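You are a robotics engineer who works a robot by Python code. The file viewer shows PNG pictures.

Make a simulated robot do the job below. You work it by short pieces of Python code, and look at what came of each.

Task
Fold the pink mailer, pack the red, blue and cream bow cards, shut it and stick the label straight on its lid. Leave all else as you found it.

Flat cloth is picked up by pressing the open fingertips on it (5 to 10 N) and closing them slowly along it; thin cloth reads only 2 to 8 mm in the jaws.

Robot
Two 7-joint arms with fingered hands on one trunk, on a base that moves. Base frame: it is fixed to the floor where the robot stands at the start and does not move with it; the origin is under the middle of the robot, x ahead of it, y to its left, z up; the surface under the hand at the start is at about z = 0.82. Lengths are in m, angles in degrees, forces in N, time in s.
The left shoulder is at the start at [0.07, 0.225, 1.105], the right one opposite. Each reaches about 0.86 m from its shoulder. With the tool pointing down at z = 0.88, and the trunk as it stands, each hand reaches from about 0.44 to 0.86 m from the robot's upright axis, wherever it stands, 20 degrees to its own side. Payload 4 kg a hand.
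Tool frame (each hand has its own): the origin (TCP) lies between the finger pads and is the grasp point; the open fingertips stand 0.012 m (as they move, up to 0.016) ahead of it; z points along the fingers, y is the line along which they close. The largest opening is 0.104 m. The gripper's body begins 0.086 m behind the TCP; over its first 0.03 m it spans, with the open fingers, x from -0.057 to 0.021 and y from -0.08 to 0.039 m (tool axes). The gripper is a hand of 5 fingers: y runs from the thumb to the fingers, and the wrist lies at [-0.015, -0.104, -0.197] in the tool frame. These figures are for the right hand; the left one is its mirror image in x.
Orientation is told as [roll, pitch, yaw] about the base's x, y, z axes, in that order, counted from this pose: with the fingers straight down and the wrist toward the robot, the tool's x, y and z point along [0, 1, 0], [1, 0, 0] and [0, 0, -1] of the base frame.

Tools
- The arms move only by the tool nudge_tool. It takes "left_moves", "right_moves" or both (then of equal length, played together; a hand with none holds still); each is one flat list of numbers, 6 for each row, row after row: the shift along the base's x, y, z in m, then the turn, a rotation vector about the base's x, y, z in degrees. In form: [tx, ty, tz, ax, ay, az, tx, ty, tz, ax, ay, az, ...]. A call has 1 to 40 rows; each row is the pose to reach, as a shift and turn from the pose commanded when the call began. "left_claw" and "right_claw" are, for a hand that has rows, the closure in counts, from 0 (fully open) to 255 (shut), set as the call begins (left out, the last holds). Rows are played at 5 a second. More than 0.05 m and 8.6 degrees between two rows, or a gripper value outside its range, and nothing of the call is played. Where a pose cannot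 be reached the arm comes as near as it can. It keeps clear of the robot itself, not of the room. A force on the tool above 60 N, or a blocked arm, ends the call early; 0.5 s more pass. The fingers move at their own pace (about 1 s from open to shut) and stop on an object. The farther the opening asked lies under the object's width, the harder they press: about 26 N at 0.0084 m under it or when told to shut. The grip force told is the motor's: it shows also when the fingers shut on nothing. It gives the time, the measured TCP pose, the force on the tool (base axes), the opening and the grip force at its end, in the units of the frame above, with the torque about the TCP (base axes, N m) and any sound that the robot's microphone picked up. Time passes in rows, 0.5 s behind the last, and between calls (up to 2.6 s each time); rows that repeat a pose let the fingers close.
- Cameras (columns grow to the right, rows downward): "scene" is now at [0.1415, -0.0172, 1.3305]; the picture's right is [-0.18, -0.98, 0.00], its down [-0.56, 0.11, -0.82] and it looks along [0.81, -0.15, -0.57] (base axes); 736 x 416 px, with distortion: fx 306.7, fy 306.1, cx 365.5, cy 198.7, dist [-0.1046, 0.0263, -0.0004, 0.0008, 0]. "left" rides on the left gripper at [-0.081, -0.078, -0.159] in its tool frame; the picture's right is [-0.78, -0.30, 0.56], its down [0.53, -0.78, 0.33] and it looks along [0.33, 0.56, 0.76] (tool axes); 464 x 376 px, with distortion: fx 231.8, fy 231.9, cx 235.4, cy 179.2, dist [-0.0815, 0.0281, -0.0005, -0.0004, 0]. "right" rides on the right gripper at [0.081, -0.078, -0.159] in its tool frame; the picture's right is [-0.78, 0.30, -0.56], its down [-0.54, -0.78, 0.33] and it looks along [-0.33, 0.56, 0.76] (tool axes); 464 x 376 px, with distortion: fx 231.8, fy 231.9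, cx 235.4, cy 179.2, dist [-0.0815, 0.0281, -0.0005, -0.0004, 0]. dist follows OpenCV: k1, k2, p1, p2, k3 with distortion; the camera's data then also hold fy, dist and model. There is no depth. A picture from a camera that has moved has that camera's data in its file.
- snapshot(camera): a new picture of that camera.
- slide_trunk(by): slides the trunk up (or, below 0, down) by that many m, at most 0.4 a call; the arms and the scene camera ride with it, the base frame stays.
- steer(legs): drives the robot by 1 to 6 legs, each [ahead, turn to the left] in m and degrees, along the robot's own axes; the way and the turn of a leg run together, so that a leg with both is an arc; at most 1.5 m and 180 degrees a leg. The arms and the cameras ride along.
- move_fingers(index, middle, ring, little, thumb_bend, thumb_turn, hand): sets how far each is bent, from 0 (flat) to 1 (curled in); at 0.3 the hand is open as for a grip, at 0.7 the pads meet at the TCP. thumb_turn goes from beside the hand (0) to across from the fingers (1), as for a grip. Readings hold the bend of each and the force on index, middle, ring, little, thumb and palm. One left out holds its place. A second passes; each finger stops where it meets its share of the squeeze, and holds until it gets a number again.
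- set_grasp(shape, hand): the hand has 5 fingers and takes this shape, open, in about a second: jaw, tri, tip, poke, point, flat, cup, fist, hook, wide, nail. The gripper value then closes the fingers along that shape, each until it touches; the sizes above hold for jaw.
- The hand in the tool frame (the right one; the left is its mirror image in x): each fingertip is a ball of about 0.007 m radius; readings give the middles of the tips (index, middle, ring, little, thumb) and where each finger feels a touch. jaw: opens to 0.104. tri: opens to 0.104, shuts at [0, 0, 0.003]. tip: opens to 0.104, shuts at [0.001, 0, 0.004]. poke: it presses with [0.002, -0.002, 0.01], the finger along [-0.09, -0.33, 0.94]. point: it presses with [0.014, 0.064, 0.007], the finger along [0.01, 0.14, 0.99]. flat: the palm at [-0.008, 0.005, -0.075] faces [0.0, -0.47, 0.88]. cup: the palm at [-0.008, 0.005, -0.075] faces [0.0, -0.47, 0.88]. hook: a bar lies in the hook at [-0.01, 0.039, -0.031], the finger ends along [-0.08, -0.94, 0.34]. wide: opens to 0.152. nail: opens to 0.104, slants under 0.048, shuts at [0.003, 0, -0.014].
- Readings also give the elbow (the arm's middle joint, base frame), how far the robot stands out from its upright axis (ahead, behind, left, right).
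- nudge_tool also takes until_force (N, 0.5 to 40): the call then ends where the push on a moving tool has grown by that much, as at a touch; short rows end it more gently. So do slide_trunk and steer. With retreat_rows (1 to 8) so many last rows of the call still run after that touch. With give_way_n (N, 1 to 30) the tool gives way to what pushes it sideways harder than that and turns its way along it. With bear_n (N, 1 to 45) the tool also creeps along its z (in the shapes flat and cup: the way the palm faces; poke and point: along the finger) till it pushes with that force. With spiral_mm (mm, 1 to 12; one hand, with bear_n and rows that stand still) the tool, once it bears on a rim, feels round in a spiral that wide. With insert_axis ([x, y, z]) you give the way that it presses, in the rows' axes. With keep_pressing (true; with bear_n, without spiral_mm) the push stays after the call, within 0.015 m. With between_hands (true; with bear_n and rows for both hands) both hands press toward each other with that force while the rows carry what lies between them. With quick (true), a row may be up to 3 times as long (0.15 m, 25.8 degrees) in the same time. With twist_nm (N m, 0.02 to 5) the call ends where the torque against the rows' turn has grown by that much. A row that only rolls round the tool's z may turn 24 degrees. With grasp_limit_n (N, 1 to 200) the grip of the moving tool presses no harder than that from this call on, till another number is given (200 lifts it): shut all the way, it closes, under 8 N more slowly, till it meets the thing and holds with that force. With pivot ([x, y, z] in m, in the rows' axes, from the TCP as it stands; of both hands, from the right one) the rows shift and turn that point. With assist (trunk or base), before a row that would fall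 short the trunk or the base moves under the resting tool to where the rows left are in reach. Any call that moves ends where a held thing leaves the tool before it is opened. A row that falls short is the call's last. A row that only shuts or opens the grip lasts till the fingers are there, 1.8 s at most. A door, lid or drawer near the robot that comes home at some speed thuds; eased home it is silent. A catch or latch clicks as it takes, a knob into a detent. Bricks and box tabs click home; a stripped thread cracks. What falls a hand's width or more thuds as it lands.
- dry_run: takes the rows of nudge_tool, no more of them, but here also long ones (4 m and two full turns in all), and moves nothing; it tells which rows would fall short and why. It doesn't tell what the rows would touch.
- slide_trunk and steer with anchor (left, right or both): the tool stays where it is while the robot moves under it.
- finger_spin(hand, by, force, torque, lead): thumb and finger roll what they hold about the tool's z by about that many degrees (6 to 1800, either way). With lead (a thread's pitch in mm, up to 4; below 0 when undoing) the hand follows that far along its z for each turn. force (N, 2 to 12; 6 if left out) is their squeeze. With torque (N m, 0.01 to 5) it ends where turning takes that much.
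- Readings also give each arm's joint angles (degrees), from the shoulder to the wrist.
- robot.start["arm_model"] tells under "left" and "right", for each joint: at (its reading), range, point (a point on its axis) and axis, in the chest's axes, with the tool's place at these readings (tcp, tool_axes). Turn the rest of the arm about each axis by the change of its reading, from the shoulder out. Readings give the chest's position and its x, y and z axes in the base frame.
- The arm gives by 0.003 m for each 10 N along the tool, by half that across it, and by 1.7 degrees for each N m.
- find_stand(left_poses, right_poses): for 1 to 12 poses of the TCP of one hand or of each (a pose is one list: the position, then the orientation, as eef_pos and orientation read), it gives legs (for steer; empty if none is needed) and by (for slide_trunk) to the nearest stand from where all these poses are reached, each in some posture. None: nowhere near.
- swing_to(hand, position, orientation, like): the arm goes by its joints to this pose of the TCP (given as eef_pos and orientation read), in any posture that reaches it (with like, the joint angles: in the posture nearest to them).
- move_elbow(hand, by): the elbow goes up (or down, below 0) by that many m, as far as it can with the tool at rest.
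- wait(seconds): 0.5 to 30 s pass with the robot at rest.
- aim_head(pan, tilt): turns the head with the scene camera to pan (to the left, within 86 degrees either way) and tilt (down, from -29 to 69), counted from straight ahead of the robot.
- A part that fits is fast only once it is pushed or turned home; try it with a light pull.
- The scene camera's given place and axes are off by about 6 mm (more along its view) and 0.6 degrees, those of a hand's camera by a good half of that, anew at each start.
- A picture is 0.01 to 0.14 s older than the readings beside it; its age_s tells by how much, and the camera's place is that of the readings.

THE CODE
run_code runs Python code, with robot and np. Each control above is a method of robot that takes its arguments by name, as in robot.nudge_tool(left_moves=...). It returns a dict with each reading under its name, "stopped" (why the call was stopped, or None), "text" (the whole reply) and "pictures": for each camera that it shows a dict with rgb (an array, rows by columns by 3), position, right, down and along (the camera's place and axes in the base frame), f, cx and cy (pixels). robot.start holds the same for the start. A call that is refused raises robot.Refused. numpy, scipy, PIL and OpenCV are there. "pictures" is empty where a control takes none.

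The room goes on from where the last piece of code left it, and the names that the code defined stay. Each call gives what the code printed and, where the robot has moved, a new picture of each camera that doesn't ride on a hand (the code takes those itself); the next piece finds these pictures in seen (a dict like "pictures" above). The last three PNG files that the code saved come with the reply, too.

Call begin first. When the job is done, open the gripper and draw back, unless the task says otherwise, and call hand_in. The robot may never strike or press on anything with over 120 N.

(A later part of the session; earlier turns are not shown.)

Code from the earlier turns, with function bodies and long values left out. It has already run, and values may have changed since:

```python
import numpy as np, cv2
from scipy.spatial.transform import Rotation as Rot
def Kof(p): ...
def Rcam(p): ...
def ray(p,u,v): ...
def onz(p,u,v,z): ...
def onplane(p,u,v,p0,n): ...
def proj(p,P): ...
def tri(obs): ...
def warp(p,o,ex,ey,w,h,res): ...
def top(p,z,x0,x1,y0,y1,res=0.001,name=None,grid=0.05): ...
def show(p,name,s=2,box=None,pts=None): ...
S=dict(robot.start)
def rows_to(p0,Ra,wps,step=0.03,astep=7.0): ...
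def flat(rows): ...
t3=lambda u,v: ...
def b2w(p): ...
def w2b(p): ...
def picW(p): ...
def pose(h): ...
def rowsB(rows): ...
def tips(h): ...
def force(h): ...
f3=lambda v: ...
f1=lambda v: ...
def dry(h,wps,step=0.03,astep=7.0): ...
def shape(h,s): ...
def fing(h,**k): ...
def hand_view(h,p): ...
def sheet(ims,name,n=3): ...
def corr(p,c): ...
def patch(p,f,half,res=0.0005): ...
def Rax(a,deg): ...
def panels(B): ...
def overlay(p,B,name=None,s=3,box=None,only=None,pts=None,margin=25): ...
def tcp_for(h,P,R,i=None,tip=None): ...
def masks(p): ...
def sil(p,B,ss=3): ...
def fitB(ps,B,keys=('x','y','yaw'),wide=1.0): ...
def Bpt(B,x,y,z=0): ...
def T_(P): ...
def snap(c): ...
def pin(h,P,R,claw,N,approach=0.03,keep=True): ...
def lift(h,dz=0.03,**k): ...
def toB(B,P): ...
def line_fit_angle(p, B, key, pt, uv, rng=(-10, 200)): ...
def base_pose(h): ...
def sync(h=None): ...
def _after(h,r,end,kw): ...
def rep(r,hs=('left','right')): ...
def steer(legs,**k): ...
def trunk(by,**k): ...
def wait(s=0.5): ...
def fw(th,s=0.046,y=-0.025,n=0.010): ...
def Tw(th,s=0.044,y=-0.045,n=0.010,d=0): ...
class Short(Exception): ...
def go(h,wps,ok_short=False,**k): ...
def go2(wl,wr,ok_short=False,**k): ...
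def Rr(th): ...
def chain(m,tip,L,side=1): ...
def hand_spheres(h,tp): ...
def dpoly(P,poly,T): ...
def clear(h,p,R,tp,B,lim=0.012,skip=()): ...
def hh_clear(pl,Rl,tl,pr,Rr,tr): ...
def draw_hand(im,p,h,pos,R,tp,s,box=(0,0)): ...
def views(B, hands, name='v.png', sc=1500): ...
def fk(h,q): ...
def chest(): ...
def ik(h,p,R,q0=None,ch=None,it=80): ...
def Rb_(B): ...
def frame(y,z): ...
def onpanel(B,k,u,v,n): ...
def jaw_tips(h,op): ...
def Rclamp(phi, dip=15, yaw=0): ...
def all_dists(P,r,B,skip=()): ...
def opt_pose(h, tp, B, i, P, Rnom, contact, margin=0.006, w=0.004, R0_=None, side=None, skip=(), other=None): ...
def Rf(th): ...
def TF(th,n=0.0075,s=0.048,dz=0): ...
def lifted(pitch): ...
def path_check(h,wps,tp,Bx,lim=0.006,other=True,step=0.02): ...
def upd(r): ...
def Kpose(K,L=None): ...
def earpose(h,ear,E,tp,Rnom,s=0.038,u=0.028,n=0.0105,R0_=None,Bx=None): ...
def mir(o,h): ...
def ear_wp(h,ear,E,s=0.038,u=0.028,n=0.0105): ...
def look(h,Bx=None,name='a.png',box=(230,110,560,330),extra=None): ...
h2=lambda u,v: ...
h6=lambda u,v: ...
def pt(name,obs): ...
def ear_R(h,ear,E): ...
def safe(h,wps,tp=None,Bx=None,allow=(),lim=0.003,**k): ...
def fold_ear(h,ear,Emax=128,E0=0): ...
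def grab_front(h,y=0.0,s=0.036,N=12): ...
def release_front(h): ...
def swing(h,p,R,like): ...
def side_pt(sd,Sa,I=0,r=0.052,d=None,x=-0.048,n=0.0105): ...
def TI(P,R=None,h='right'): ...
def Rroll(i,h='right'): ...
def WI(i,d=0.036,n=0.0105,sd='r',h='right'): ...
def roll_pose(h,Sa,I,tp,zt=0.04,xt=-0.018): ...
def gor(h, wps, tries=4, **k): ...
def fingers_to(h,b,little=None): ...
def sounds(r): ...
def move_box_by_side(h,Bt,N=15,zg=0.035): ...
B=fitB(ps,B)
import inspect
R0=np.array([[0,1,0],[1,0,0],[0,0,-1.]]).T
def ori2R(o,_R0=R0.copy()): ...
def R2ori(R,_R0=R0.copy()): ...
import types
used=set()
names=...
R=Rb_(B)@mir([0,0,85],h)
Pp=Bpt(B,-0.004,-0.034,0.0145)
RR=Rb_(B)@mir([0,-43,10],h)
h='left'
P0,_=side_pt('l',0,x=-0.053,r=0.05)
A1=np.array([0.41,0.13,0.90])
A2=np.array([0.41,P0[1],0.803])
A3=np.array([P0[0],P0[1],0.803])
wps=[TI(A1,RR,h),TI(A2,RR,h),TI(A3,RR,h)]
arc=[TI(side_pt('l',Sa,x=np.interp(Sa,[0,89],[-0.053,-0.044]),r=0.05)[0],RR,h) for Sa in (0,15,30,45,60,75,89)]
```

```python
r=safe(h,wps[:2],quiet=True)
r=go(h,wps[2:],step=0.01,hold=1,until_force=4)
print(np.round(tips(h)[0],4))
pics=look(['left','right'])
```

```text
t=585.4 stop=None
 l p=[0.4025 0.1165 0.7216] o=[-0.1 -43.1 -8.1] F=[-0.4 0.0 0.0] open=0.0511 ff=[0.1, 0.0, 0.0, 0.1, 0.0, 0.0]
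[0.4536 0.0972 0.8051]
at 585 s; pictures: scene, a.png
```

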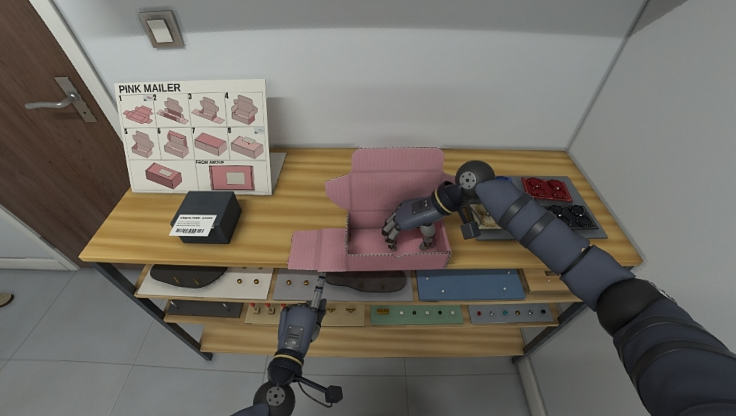

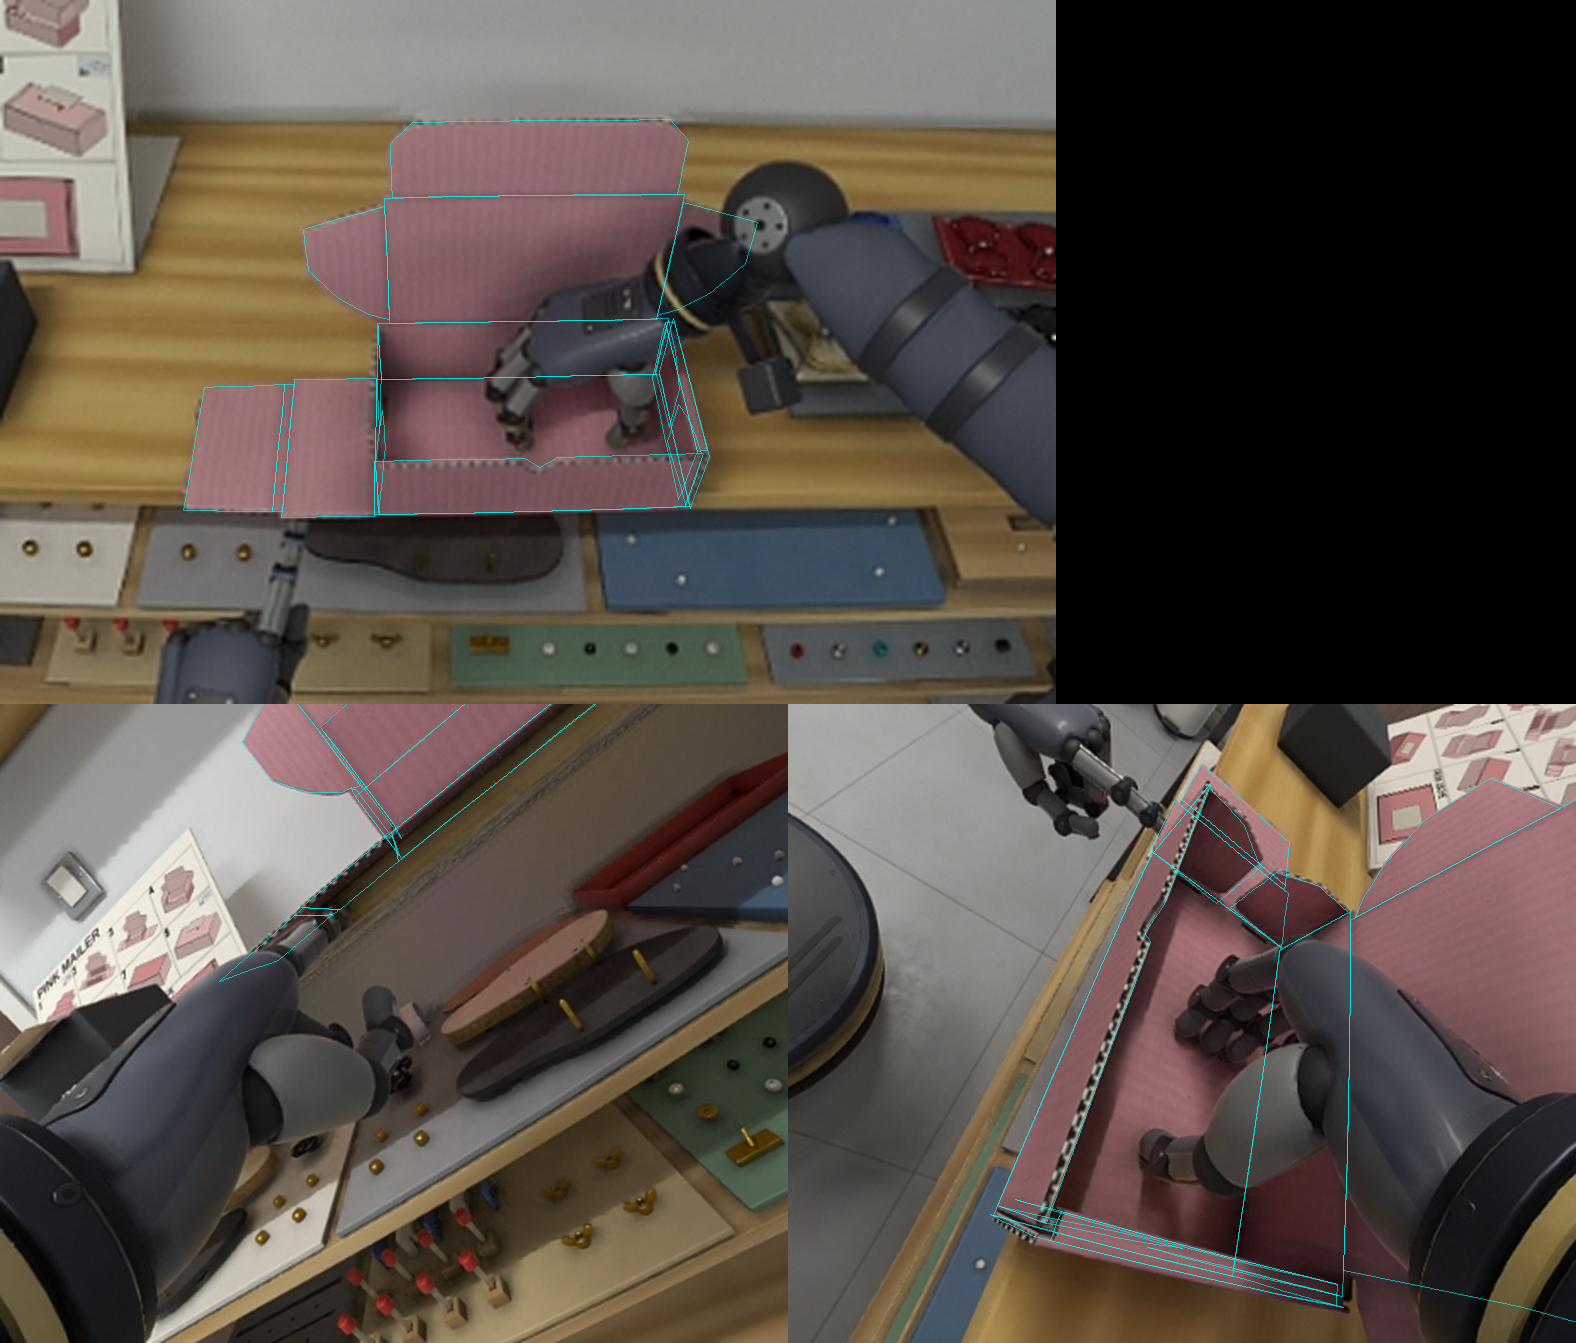

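```python
arc=[TI(side_pt('l',Sa,x=np.interp(Sa,[0,15,45,89],[-0.0535,-0.0535,-0.047,-0.044]),r=0.05)[0],RR,h) for Sa in (0,15,30,45,60,75,89)]
r=go(h,arc[:4],step=0.005,hold=1)
b=dict(B); b['Sl']=45
pics=look(['left','right'],b)
print(np.round(toB(B,tips(h))[0],4), force('right'))
```

```text
t=588.3 stop=None
 l p=[0.4092 0.1089 0.7685] o=[-0.1 -43.0 -8.0] F=[-1.0 -0.6 -1.9] open=0.0503 ff=[1.4, 0.1, 0.0, 0.0, 0.1, 0.0]
   touch [[-0.0125, 0.1025, -0.0233], None, None, None, None]
[-0.0441  0.1565  0.0279] [-0.09999755 -0.52915073 19.2       ]
at 588 s; pictures: scene, a.png
```

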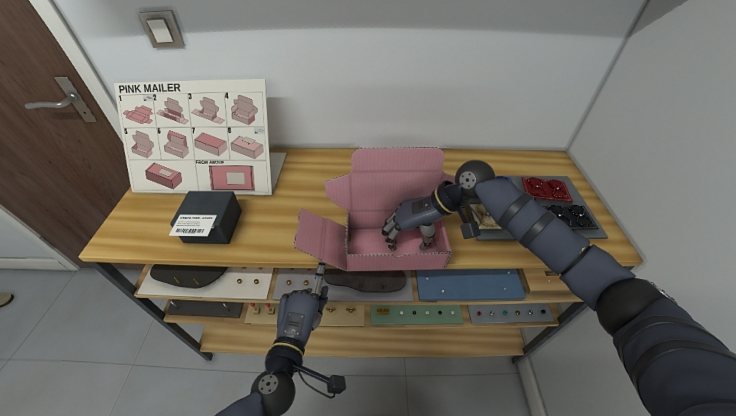

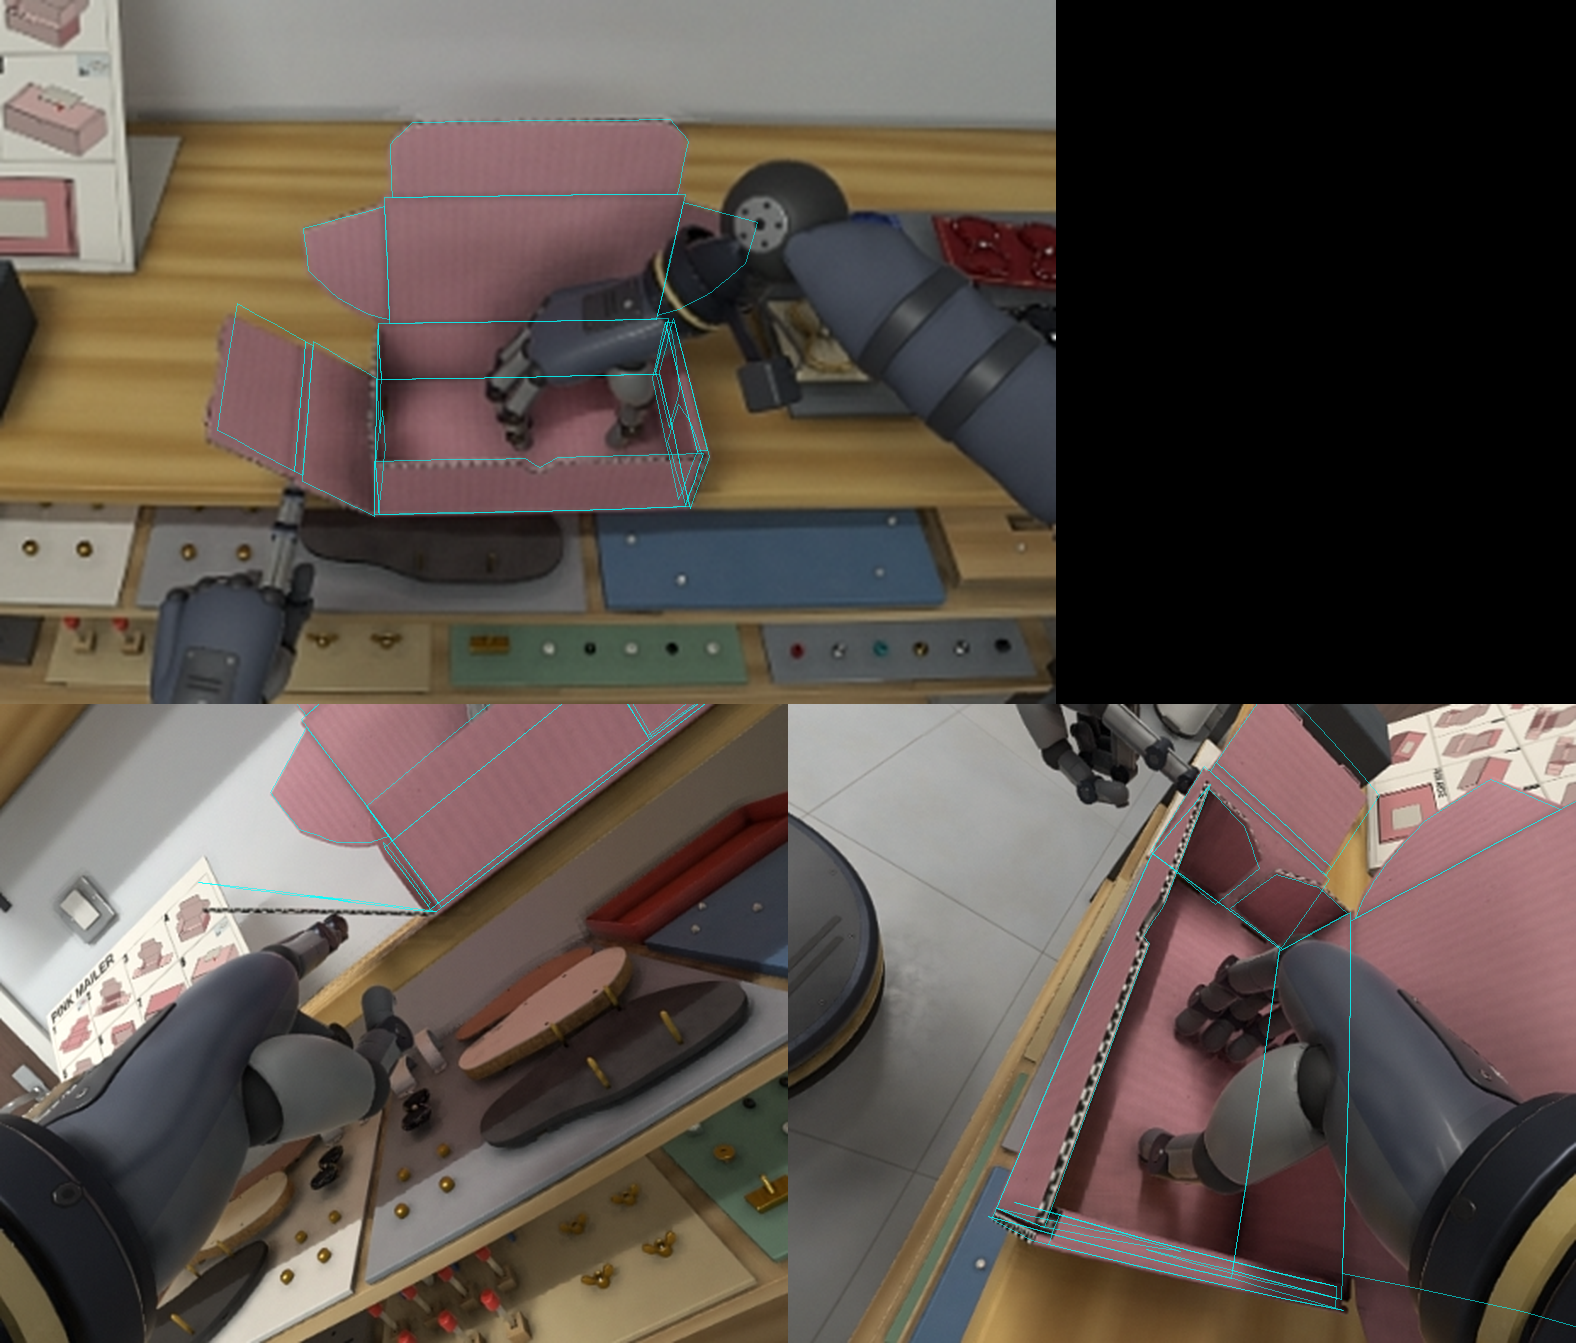

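```python
r=go(h,arc[4:],step=0.005,hold=1)
b=dict(B); b['Sl']=85
pics=look(['left','right'],b)
print(np.round(toB(B,tips(h))[0],4), force('right'))
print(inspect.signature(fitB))
```

```text
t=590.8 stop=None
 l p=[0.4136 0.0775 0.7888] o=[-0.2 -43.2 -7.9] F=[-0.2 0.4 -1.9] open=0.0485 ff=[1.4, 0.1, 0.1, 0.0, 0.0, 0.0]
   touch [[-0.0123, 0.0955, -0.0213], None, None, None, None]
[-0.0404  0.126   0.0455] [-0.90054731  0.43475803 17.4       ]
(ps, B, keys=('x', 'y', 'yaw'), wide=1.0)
at 591 s; pictures: scene, a.png
```

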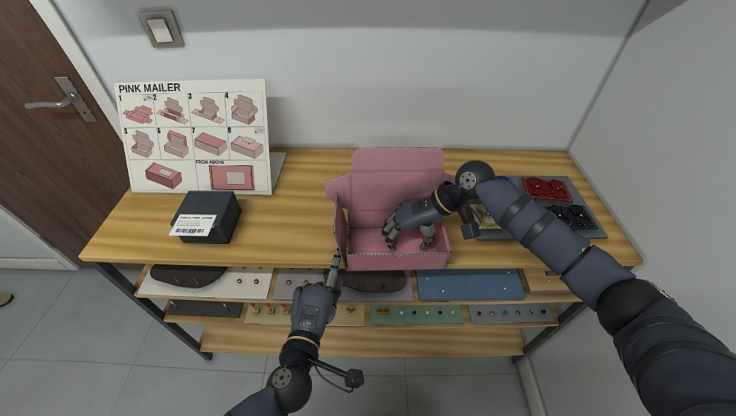

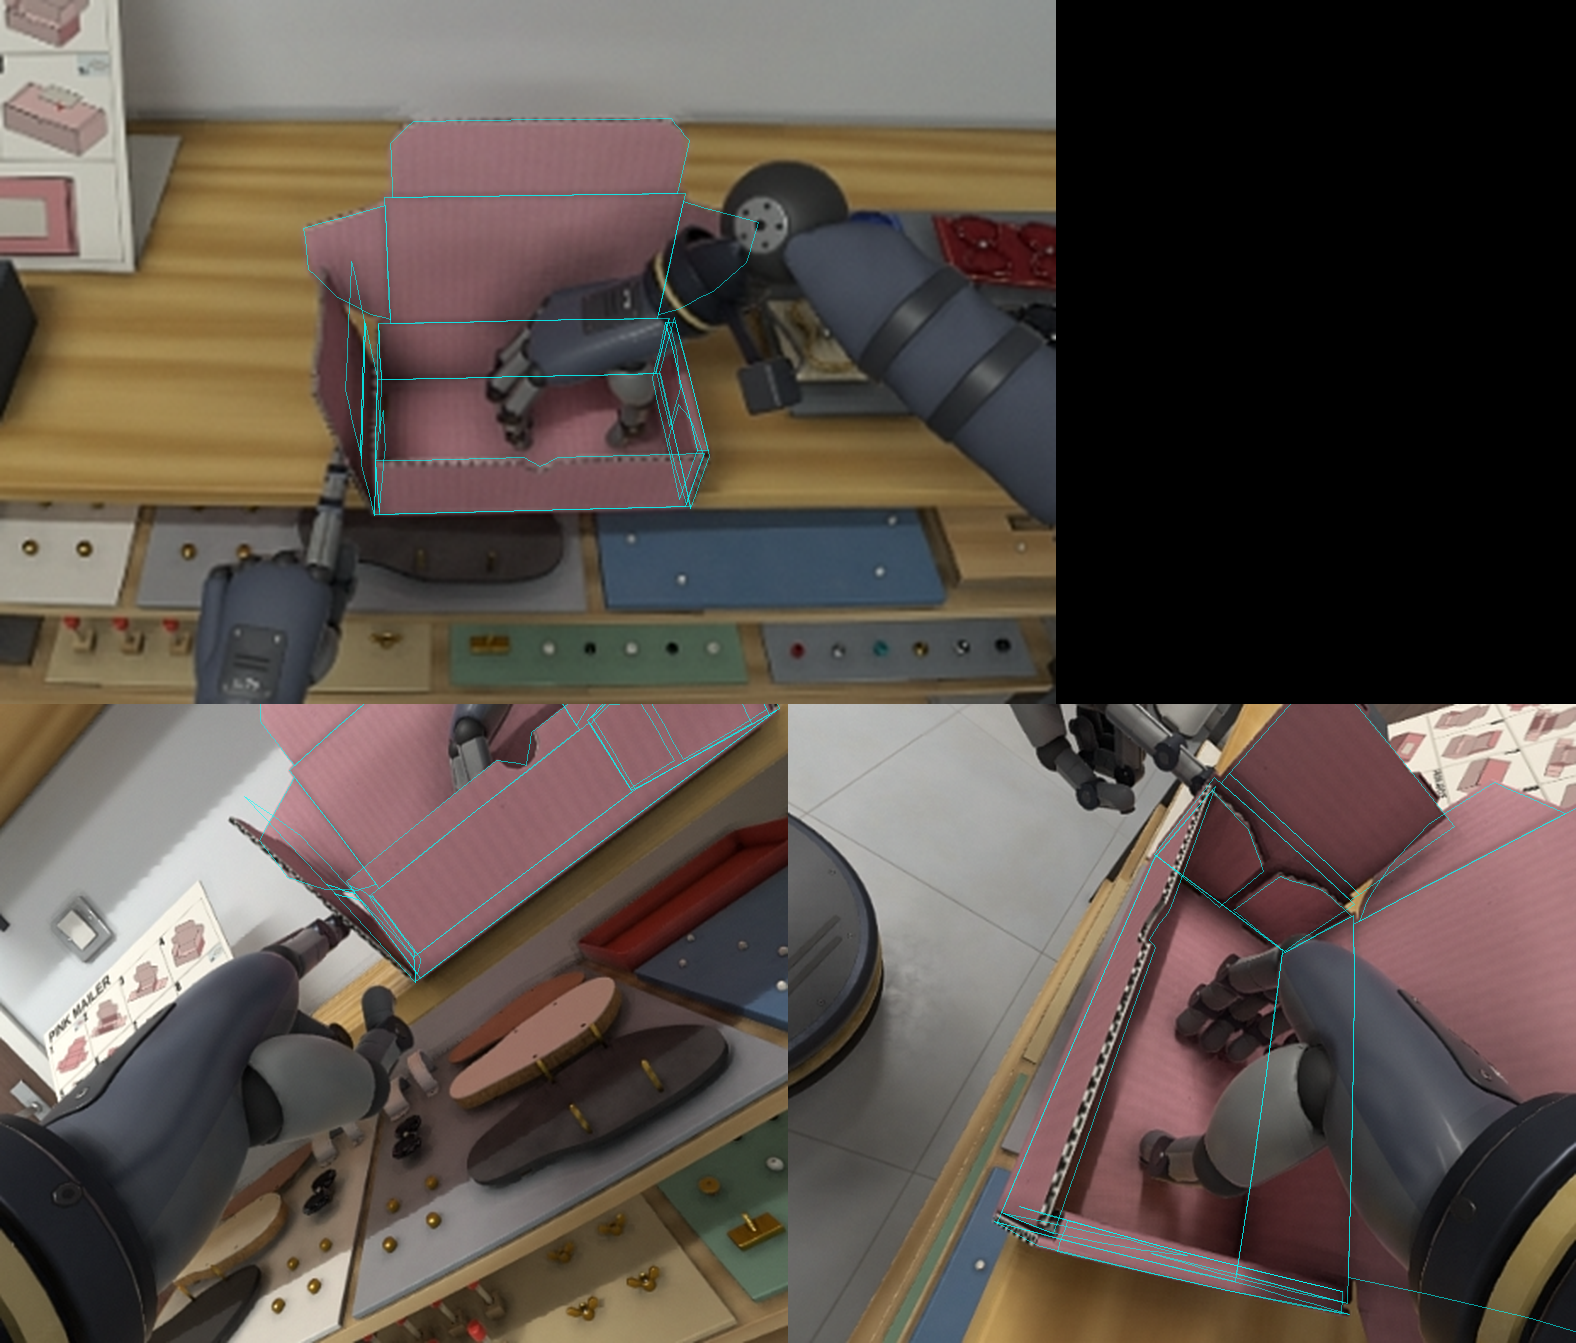

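```python
r=go(h,[TI(side_pt('l',91,x=-0.042,r=0.05)[0],RR,h)],step=0.003,hold=2)
b=dict(B); b['Sl']=88; b['Il']=0
pics=look(['left','right'],b)
print(np.round(toB(B,tips(h))[0],4), force('right'))
print(fitB(pics,b,('x','y','yaw','Sl')))
```

```text
t=592.8 stop=None
 l p=[0.4139 0.0711 0.7986] o=[-0.9 -44.1 -7.2] F=[-1.5 0.9 7.6] Fm=[-0.1 2.4 4.7] open=0.0523 ff=[9.5, 0.0, 0.0, 0.0, 0.0, 0.1]
   touch [[-0.0175, 0.103, -0.0254], None, None, None, None]
[-0.044   0.1147  0.0636] [ 0.62914827  0.42915318 17.5       ]
fit {'x': 0.509, 'y': -0.0619, 'yaw': 1.8046, 'Sl': 88.9425} cost 12511
{'x': 0.5089770402558096, 'y': -0.06189692391092264, 'yaw': 1.8045707193746678, 'F': 90.5, 'K': 88.1539589514663, 'L': 0.025701143024947307, 'EKr': 90, 'EFr': 93, 'EKl': 90, 'EFl': 94, 'Sr': 90, 'Ir': 180, 'Sl': 88.94251385718901, 'Il': 0}
at 593 s; pictures: scene, a.png
```

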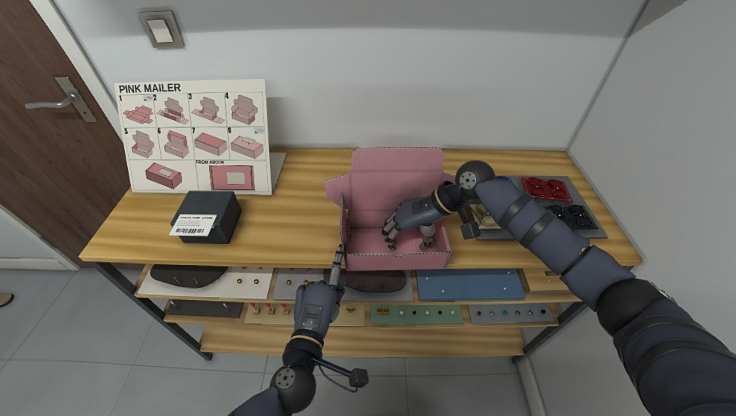

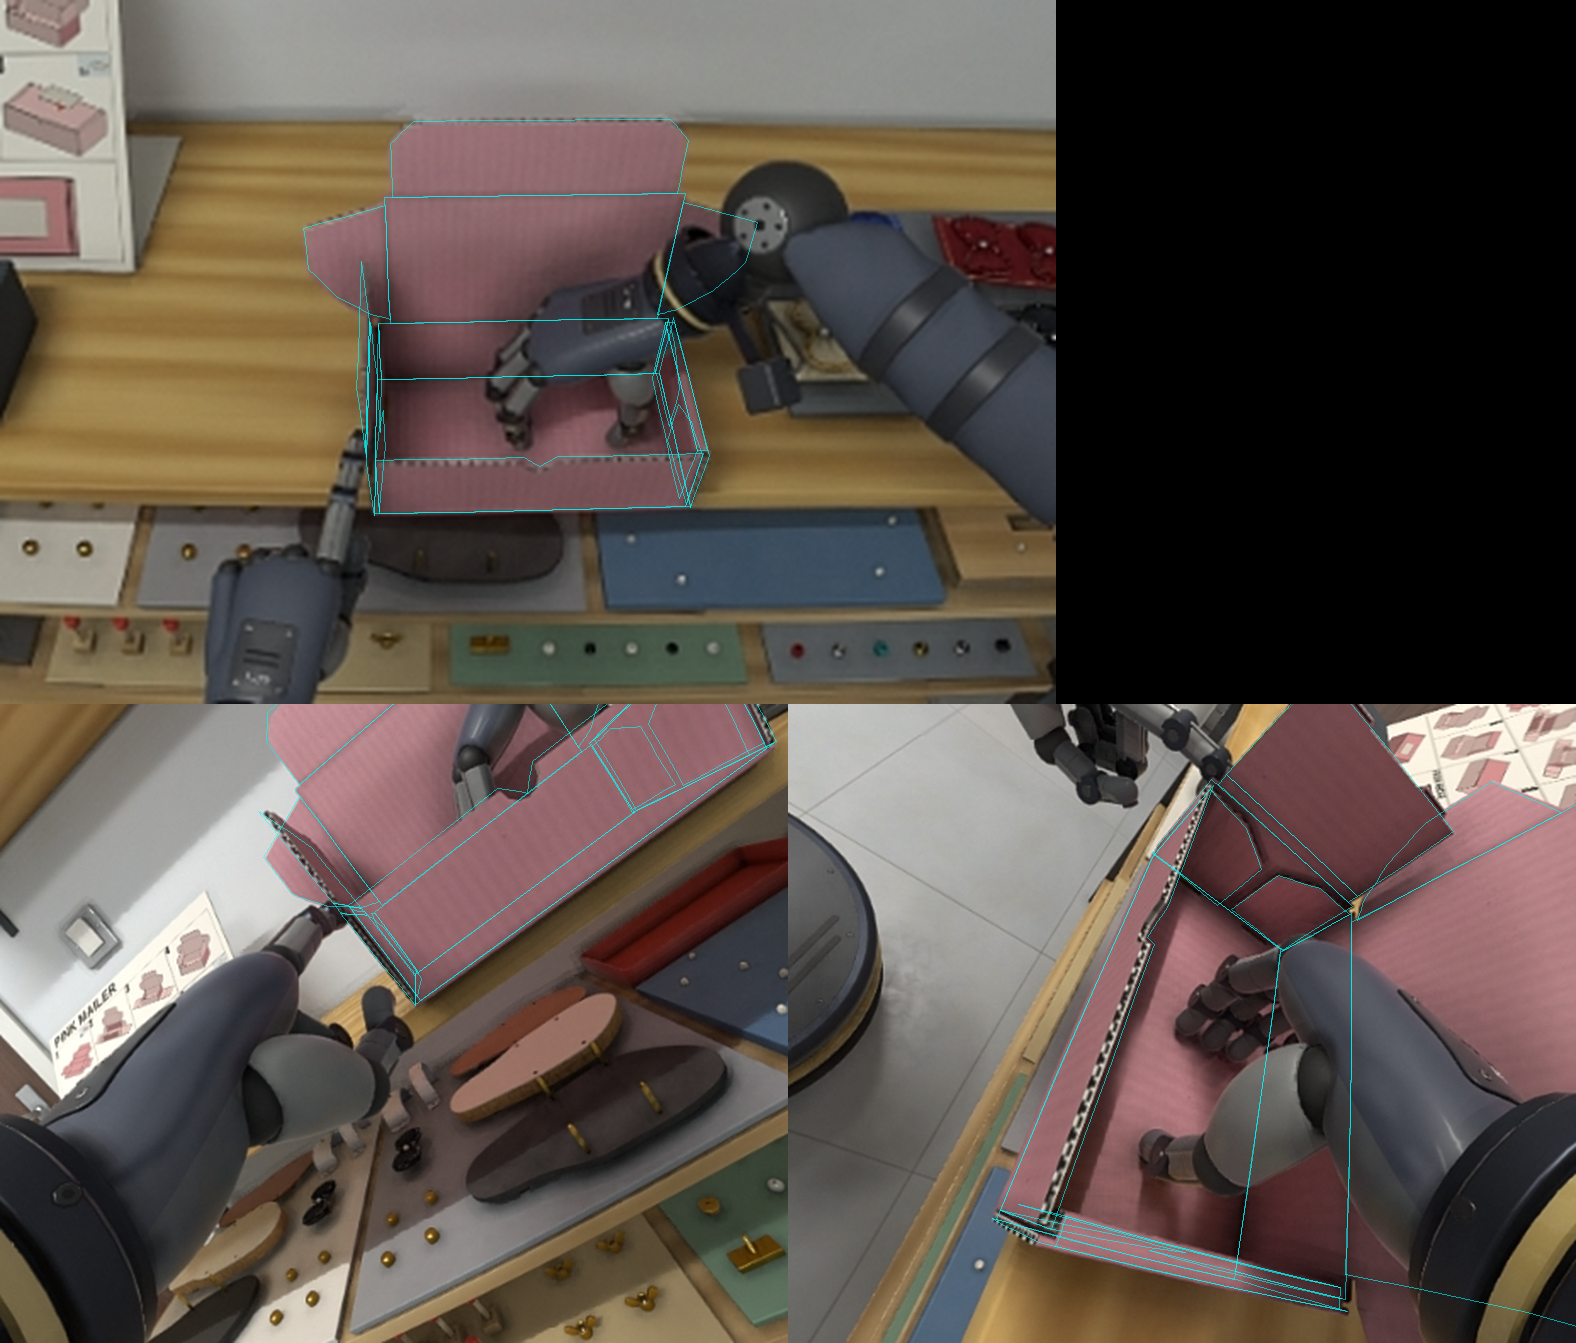

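```python
tp0=np.array([-0.0119,0.096,-0.0245])
def TI0(P,R): return (P-R@tp0,R)
wp=[TI0(side_pt('l',Sa,x=-0.044,r=0.05)[0],RR) for Sa in (75,60,42)]
r=go(h,wp,step=0.006,hold=1)
b=dict(B); b['Sl']=56; b['Il']=0
pics=look(['left','right'],b)
b=fitB(pics,b,('x','y','yaw','Sl'),wide=2); b=fitB(pics,b,('x','y','yaw','Sl','Il'))
print(S['left_fingertips'][0])
```

```text
t=595.6 stop=None
 l p=[0.4096 0.1093 0.7656] o=[0.0 -43.0 -8.1] F=[0.8 0.4 0.2] open=0.0506 ff=[0.0, 0.0, 0.1, 0.0, 0.0, 0.1]
fit {'x': 0.5092, 'y': -0.0618, 'yaw': 1.7801, 'Sl': 60.4305} cost 14287
fit {'x': 0.5092, 'y': -0.0618, 'yaw': 1.7797, 'Sl': 60.4263, 'Il': -0.1019} cost 14285
[-0.0111, 0.0952, -0.0246]
at 596 s; pictures: scene, a.png
```

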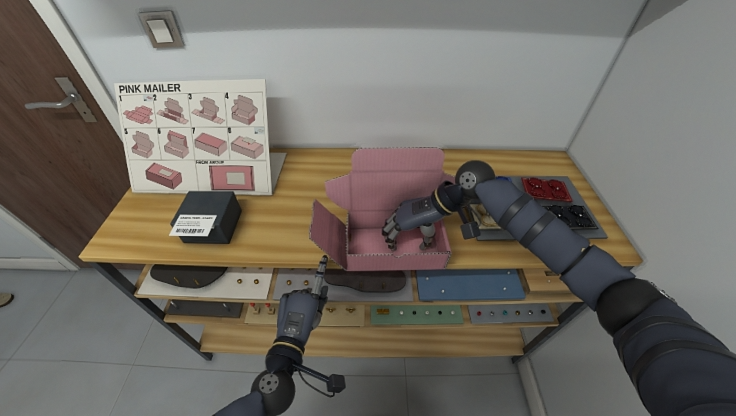

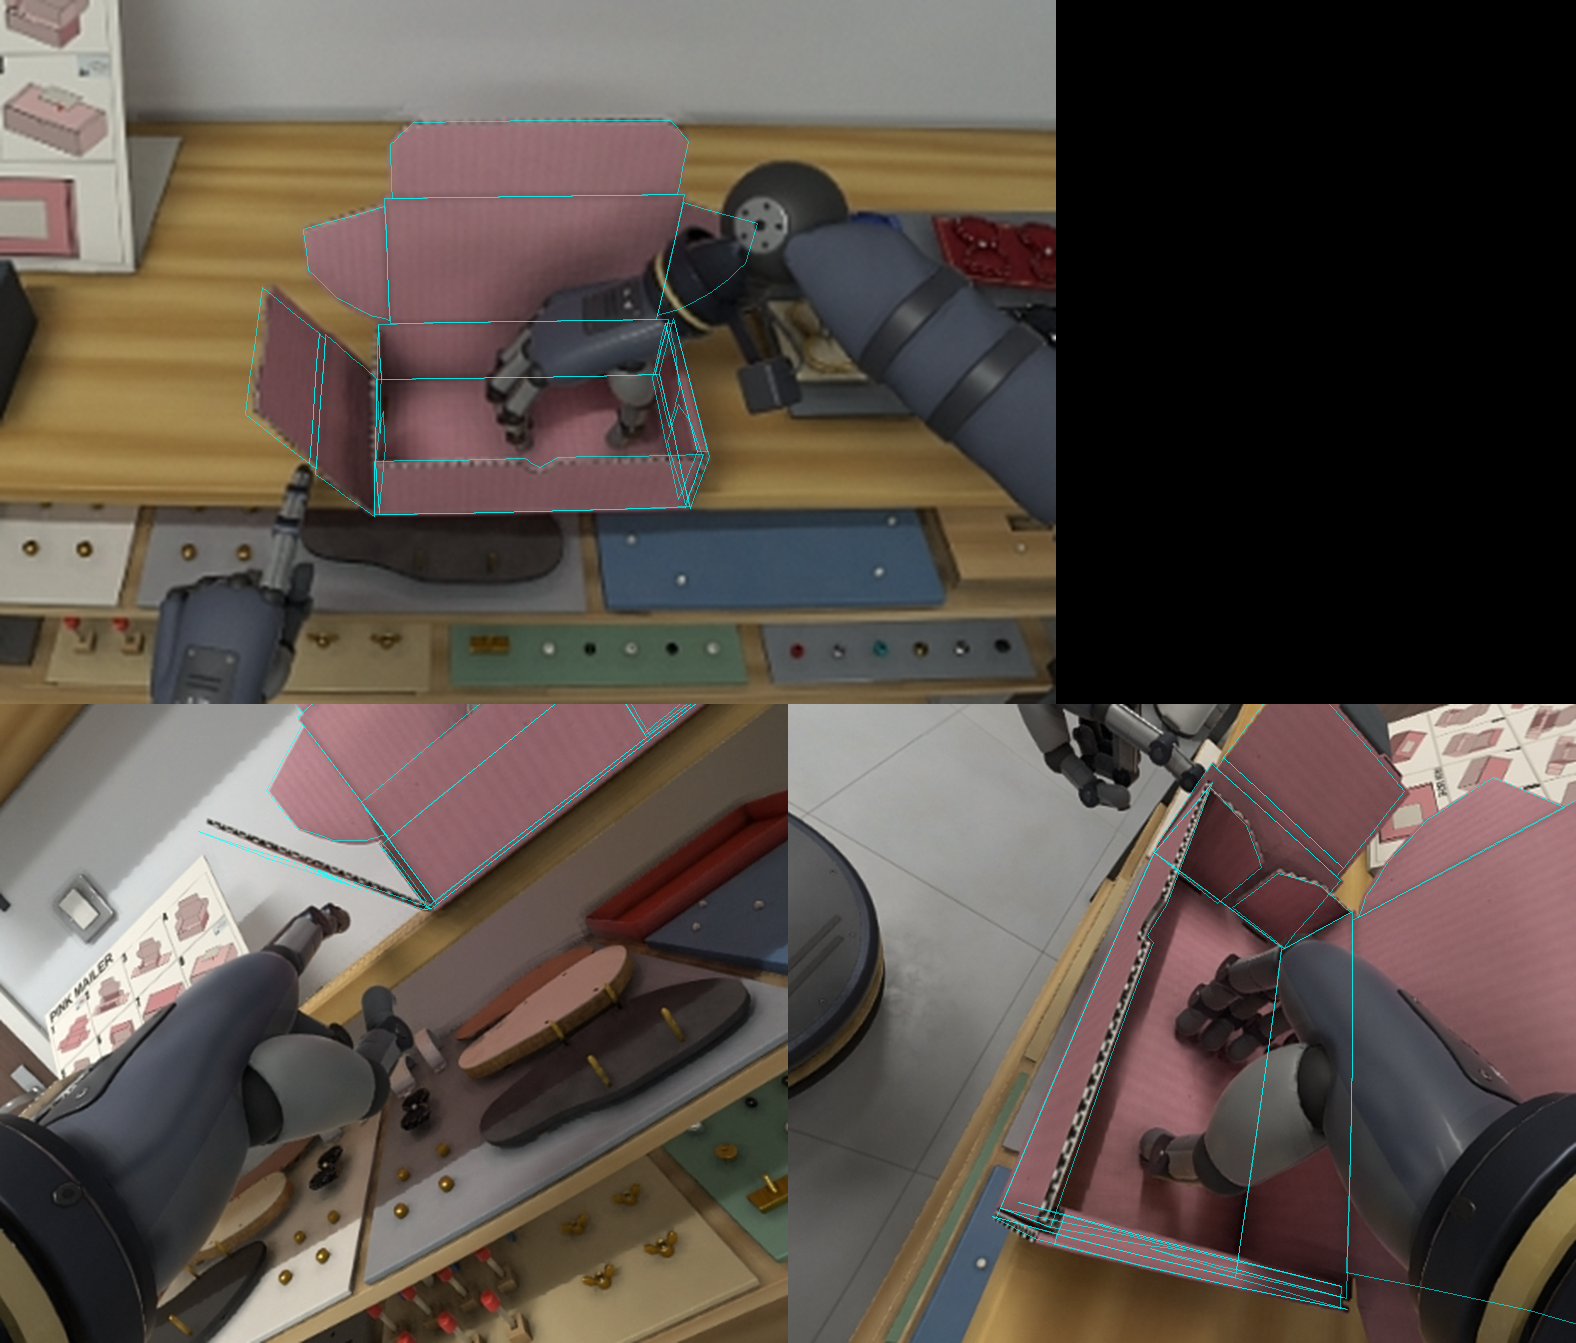

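```python
B.update(b); B['Il']=0
s0=B['Sl']
seq=[(s0-10,0),(s0,0),(s0+10,8),(78,16),(90,22),(90,40),(90,60)]
wp=[TI0(side_pt('l',a,i,d=0.036,x=-0.04)[0],RR) for a,i in seq]
for (a,i),w in zip(seq,wp):
    print(a,i,np.round(w[0],3),clear(h,w[0],w[1],np.array(S['left_fingertips']),side_pt('l',a,i)[1]))
r=go(h,wp[:1],step=0.01,hold=0)
r=go(h,wp[1:],step=0.005,hold=1)
b=dict(B); b['Sl']=88; b['Il']=55
pics=look(['left','right'],b)
b=fitB(pics,b,('x','y','yaw','Sl','Il'),wide=2)
print(np.round(toB(B,tips(h))[0],4), force('right'))
```

```text
50.42634852380154 0 [0.412 0.141 0.815] {'Il': ('index', -2)}
60.42634852380154 0 [0.413 0.127 0.827] {'Il': ('index', -1)}
70.42634852380155 8 [0.413 0.106 0.839] {'Il': ('index', 1)}
78 16 [0.414 0.087 0.845] {'Il': ('index_tip', 1)}
90 22 [0.415 0.06  0.847] {'Il': ('index_tip', 1)}
90 40 [0.415 0.048 0.844] {'Il': ('index_tip', 0)}
90 60 [0.416 0.036 0.836] {'Il': ('index_tip', 0)}
t=597.2 stop=None
 l p=[0.4109 0.1409 0.8156] o=[-0.0 -43.0 -8.2] F=[0.3 0.5 0.0] open=0.0506 ff=[0.0, 0.0, 0.1, 0.0, 0.1, 0.1]
t=602.9 stop=None
 l p=[0.4160 0.0369 0.8347] o=[-0.2 -43.3 -7.8] F=[-0.3 1.2 0.5] open=0.059 ff=[1.3, 0.0, 0.1, 0.1, 0.0, 0.1]
   touch [[-0.0111, 0.0948, -0.0348], None, None, None, None]
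fit {'x': 0.5074, 'y': -0.0621, 'yaw': 1.8727, 'Sl': 91.0804, 'Il': 20.4767} cost 11657
[-0.0403  0.0864  0.1072] [ 1.04091754  0.4080327  18.7       ]
at 603 s; pictures: scene, a.png
```

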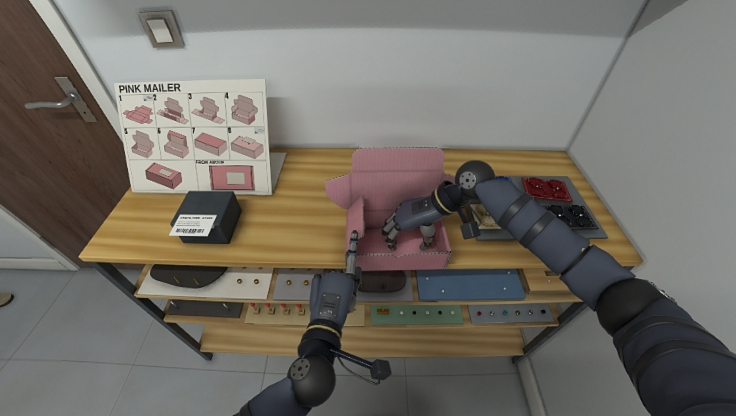

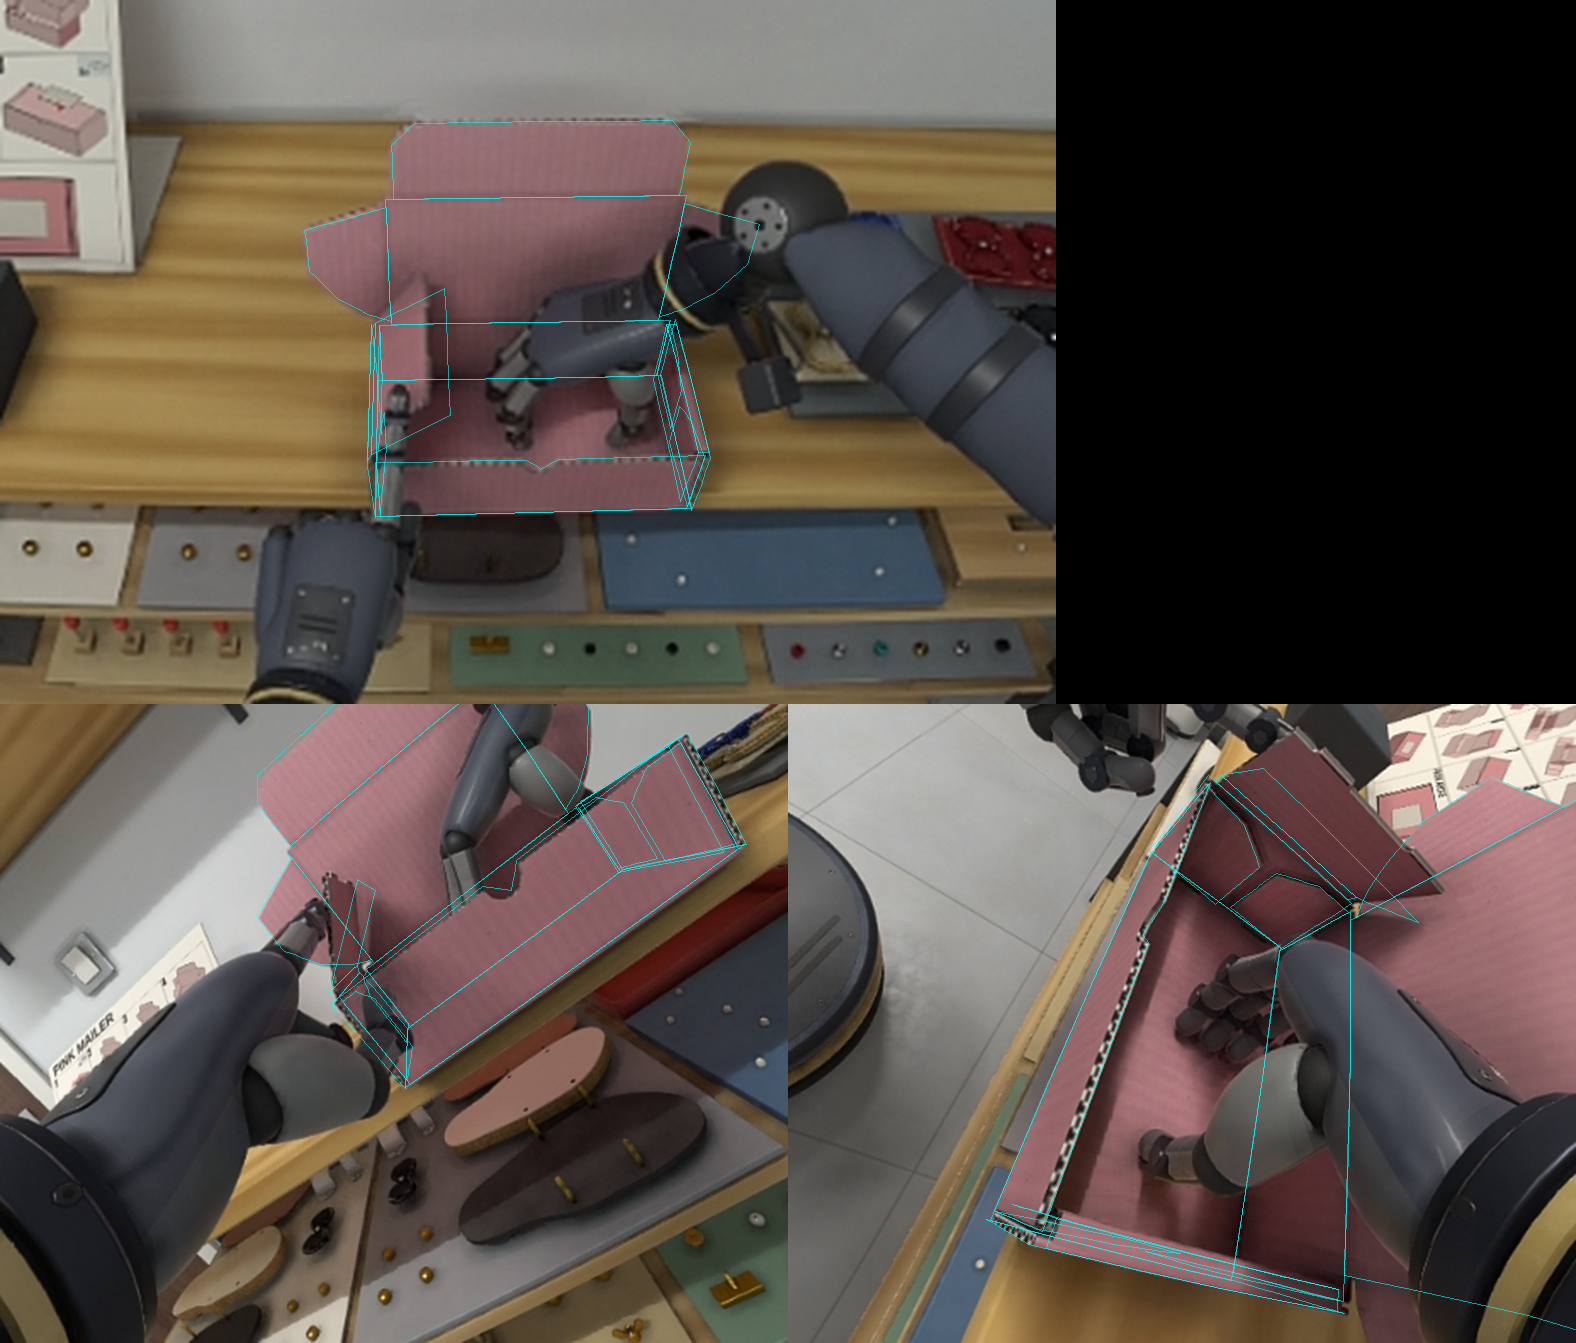

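```python
print(S['left_fingertips'][0]); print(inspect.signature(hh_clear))
wp=[WI(i,sd='l',h='left') for i in (60,75,90,100)]
for w,bb in wp:
    print(np.round(w[0],3),clear(h,w[0],w[1],np.array(S['left_fingertips']),bb))
r=go(h,[w for w,_ in wp],step=0.005,astep=3,hold=1)
b=dict(B); b['Sl']=90; b['Il']=90
pics=look(['left','right'],b)
print(np.round(toB(B,tips(h))[0],4), force('right'))
```

```text
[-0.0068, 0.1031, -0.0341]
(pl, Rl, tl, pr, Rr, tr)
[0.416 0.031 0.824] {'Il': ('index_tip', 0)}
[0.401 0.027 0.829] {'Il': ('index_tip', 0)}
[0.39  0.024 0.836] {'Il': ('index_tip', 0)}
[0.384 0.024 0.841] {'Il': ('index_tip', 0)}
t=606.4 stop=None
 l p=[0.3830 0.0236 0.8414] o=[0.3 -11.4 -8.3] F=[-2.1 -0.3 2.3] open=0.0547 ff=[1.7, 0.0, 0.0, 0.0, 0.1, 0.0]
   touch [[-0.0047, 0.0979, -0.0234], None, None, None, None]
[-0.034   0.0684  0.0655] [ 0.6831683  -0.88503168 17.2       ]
at 606 s; pictures: scene, a.png
```

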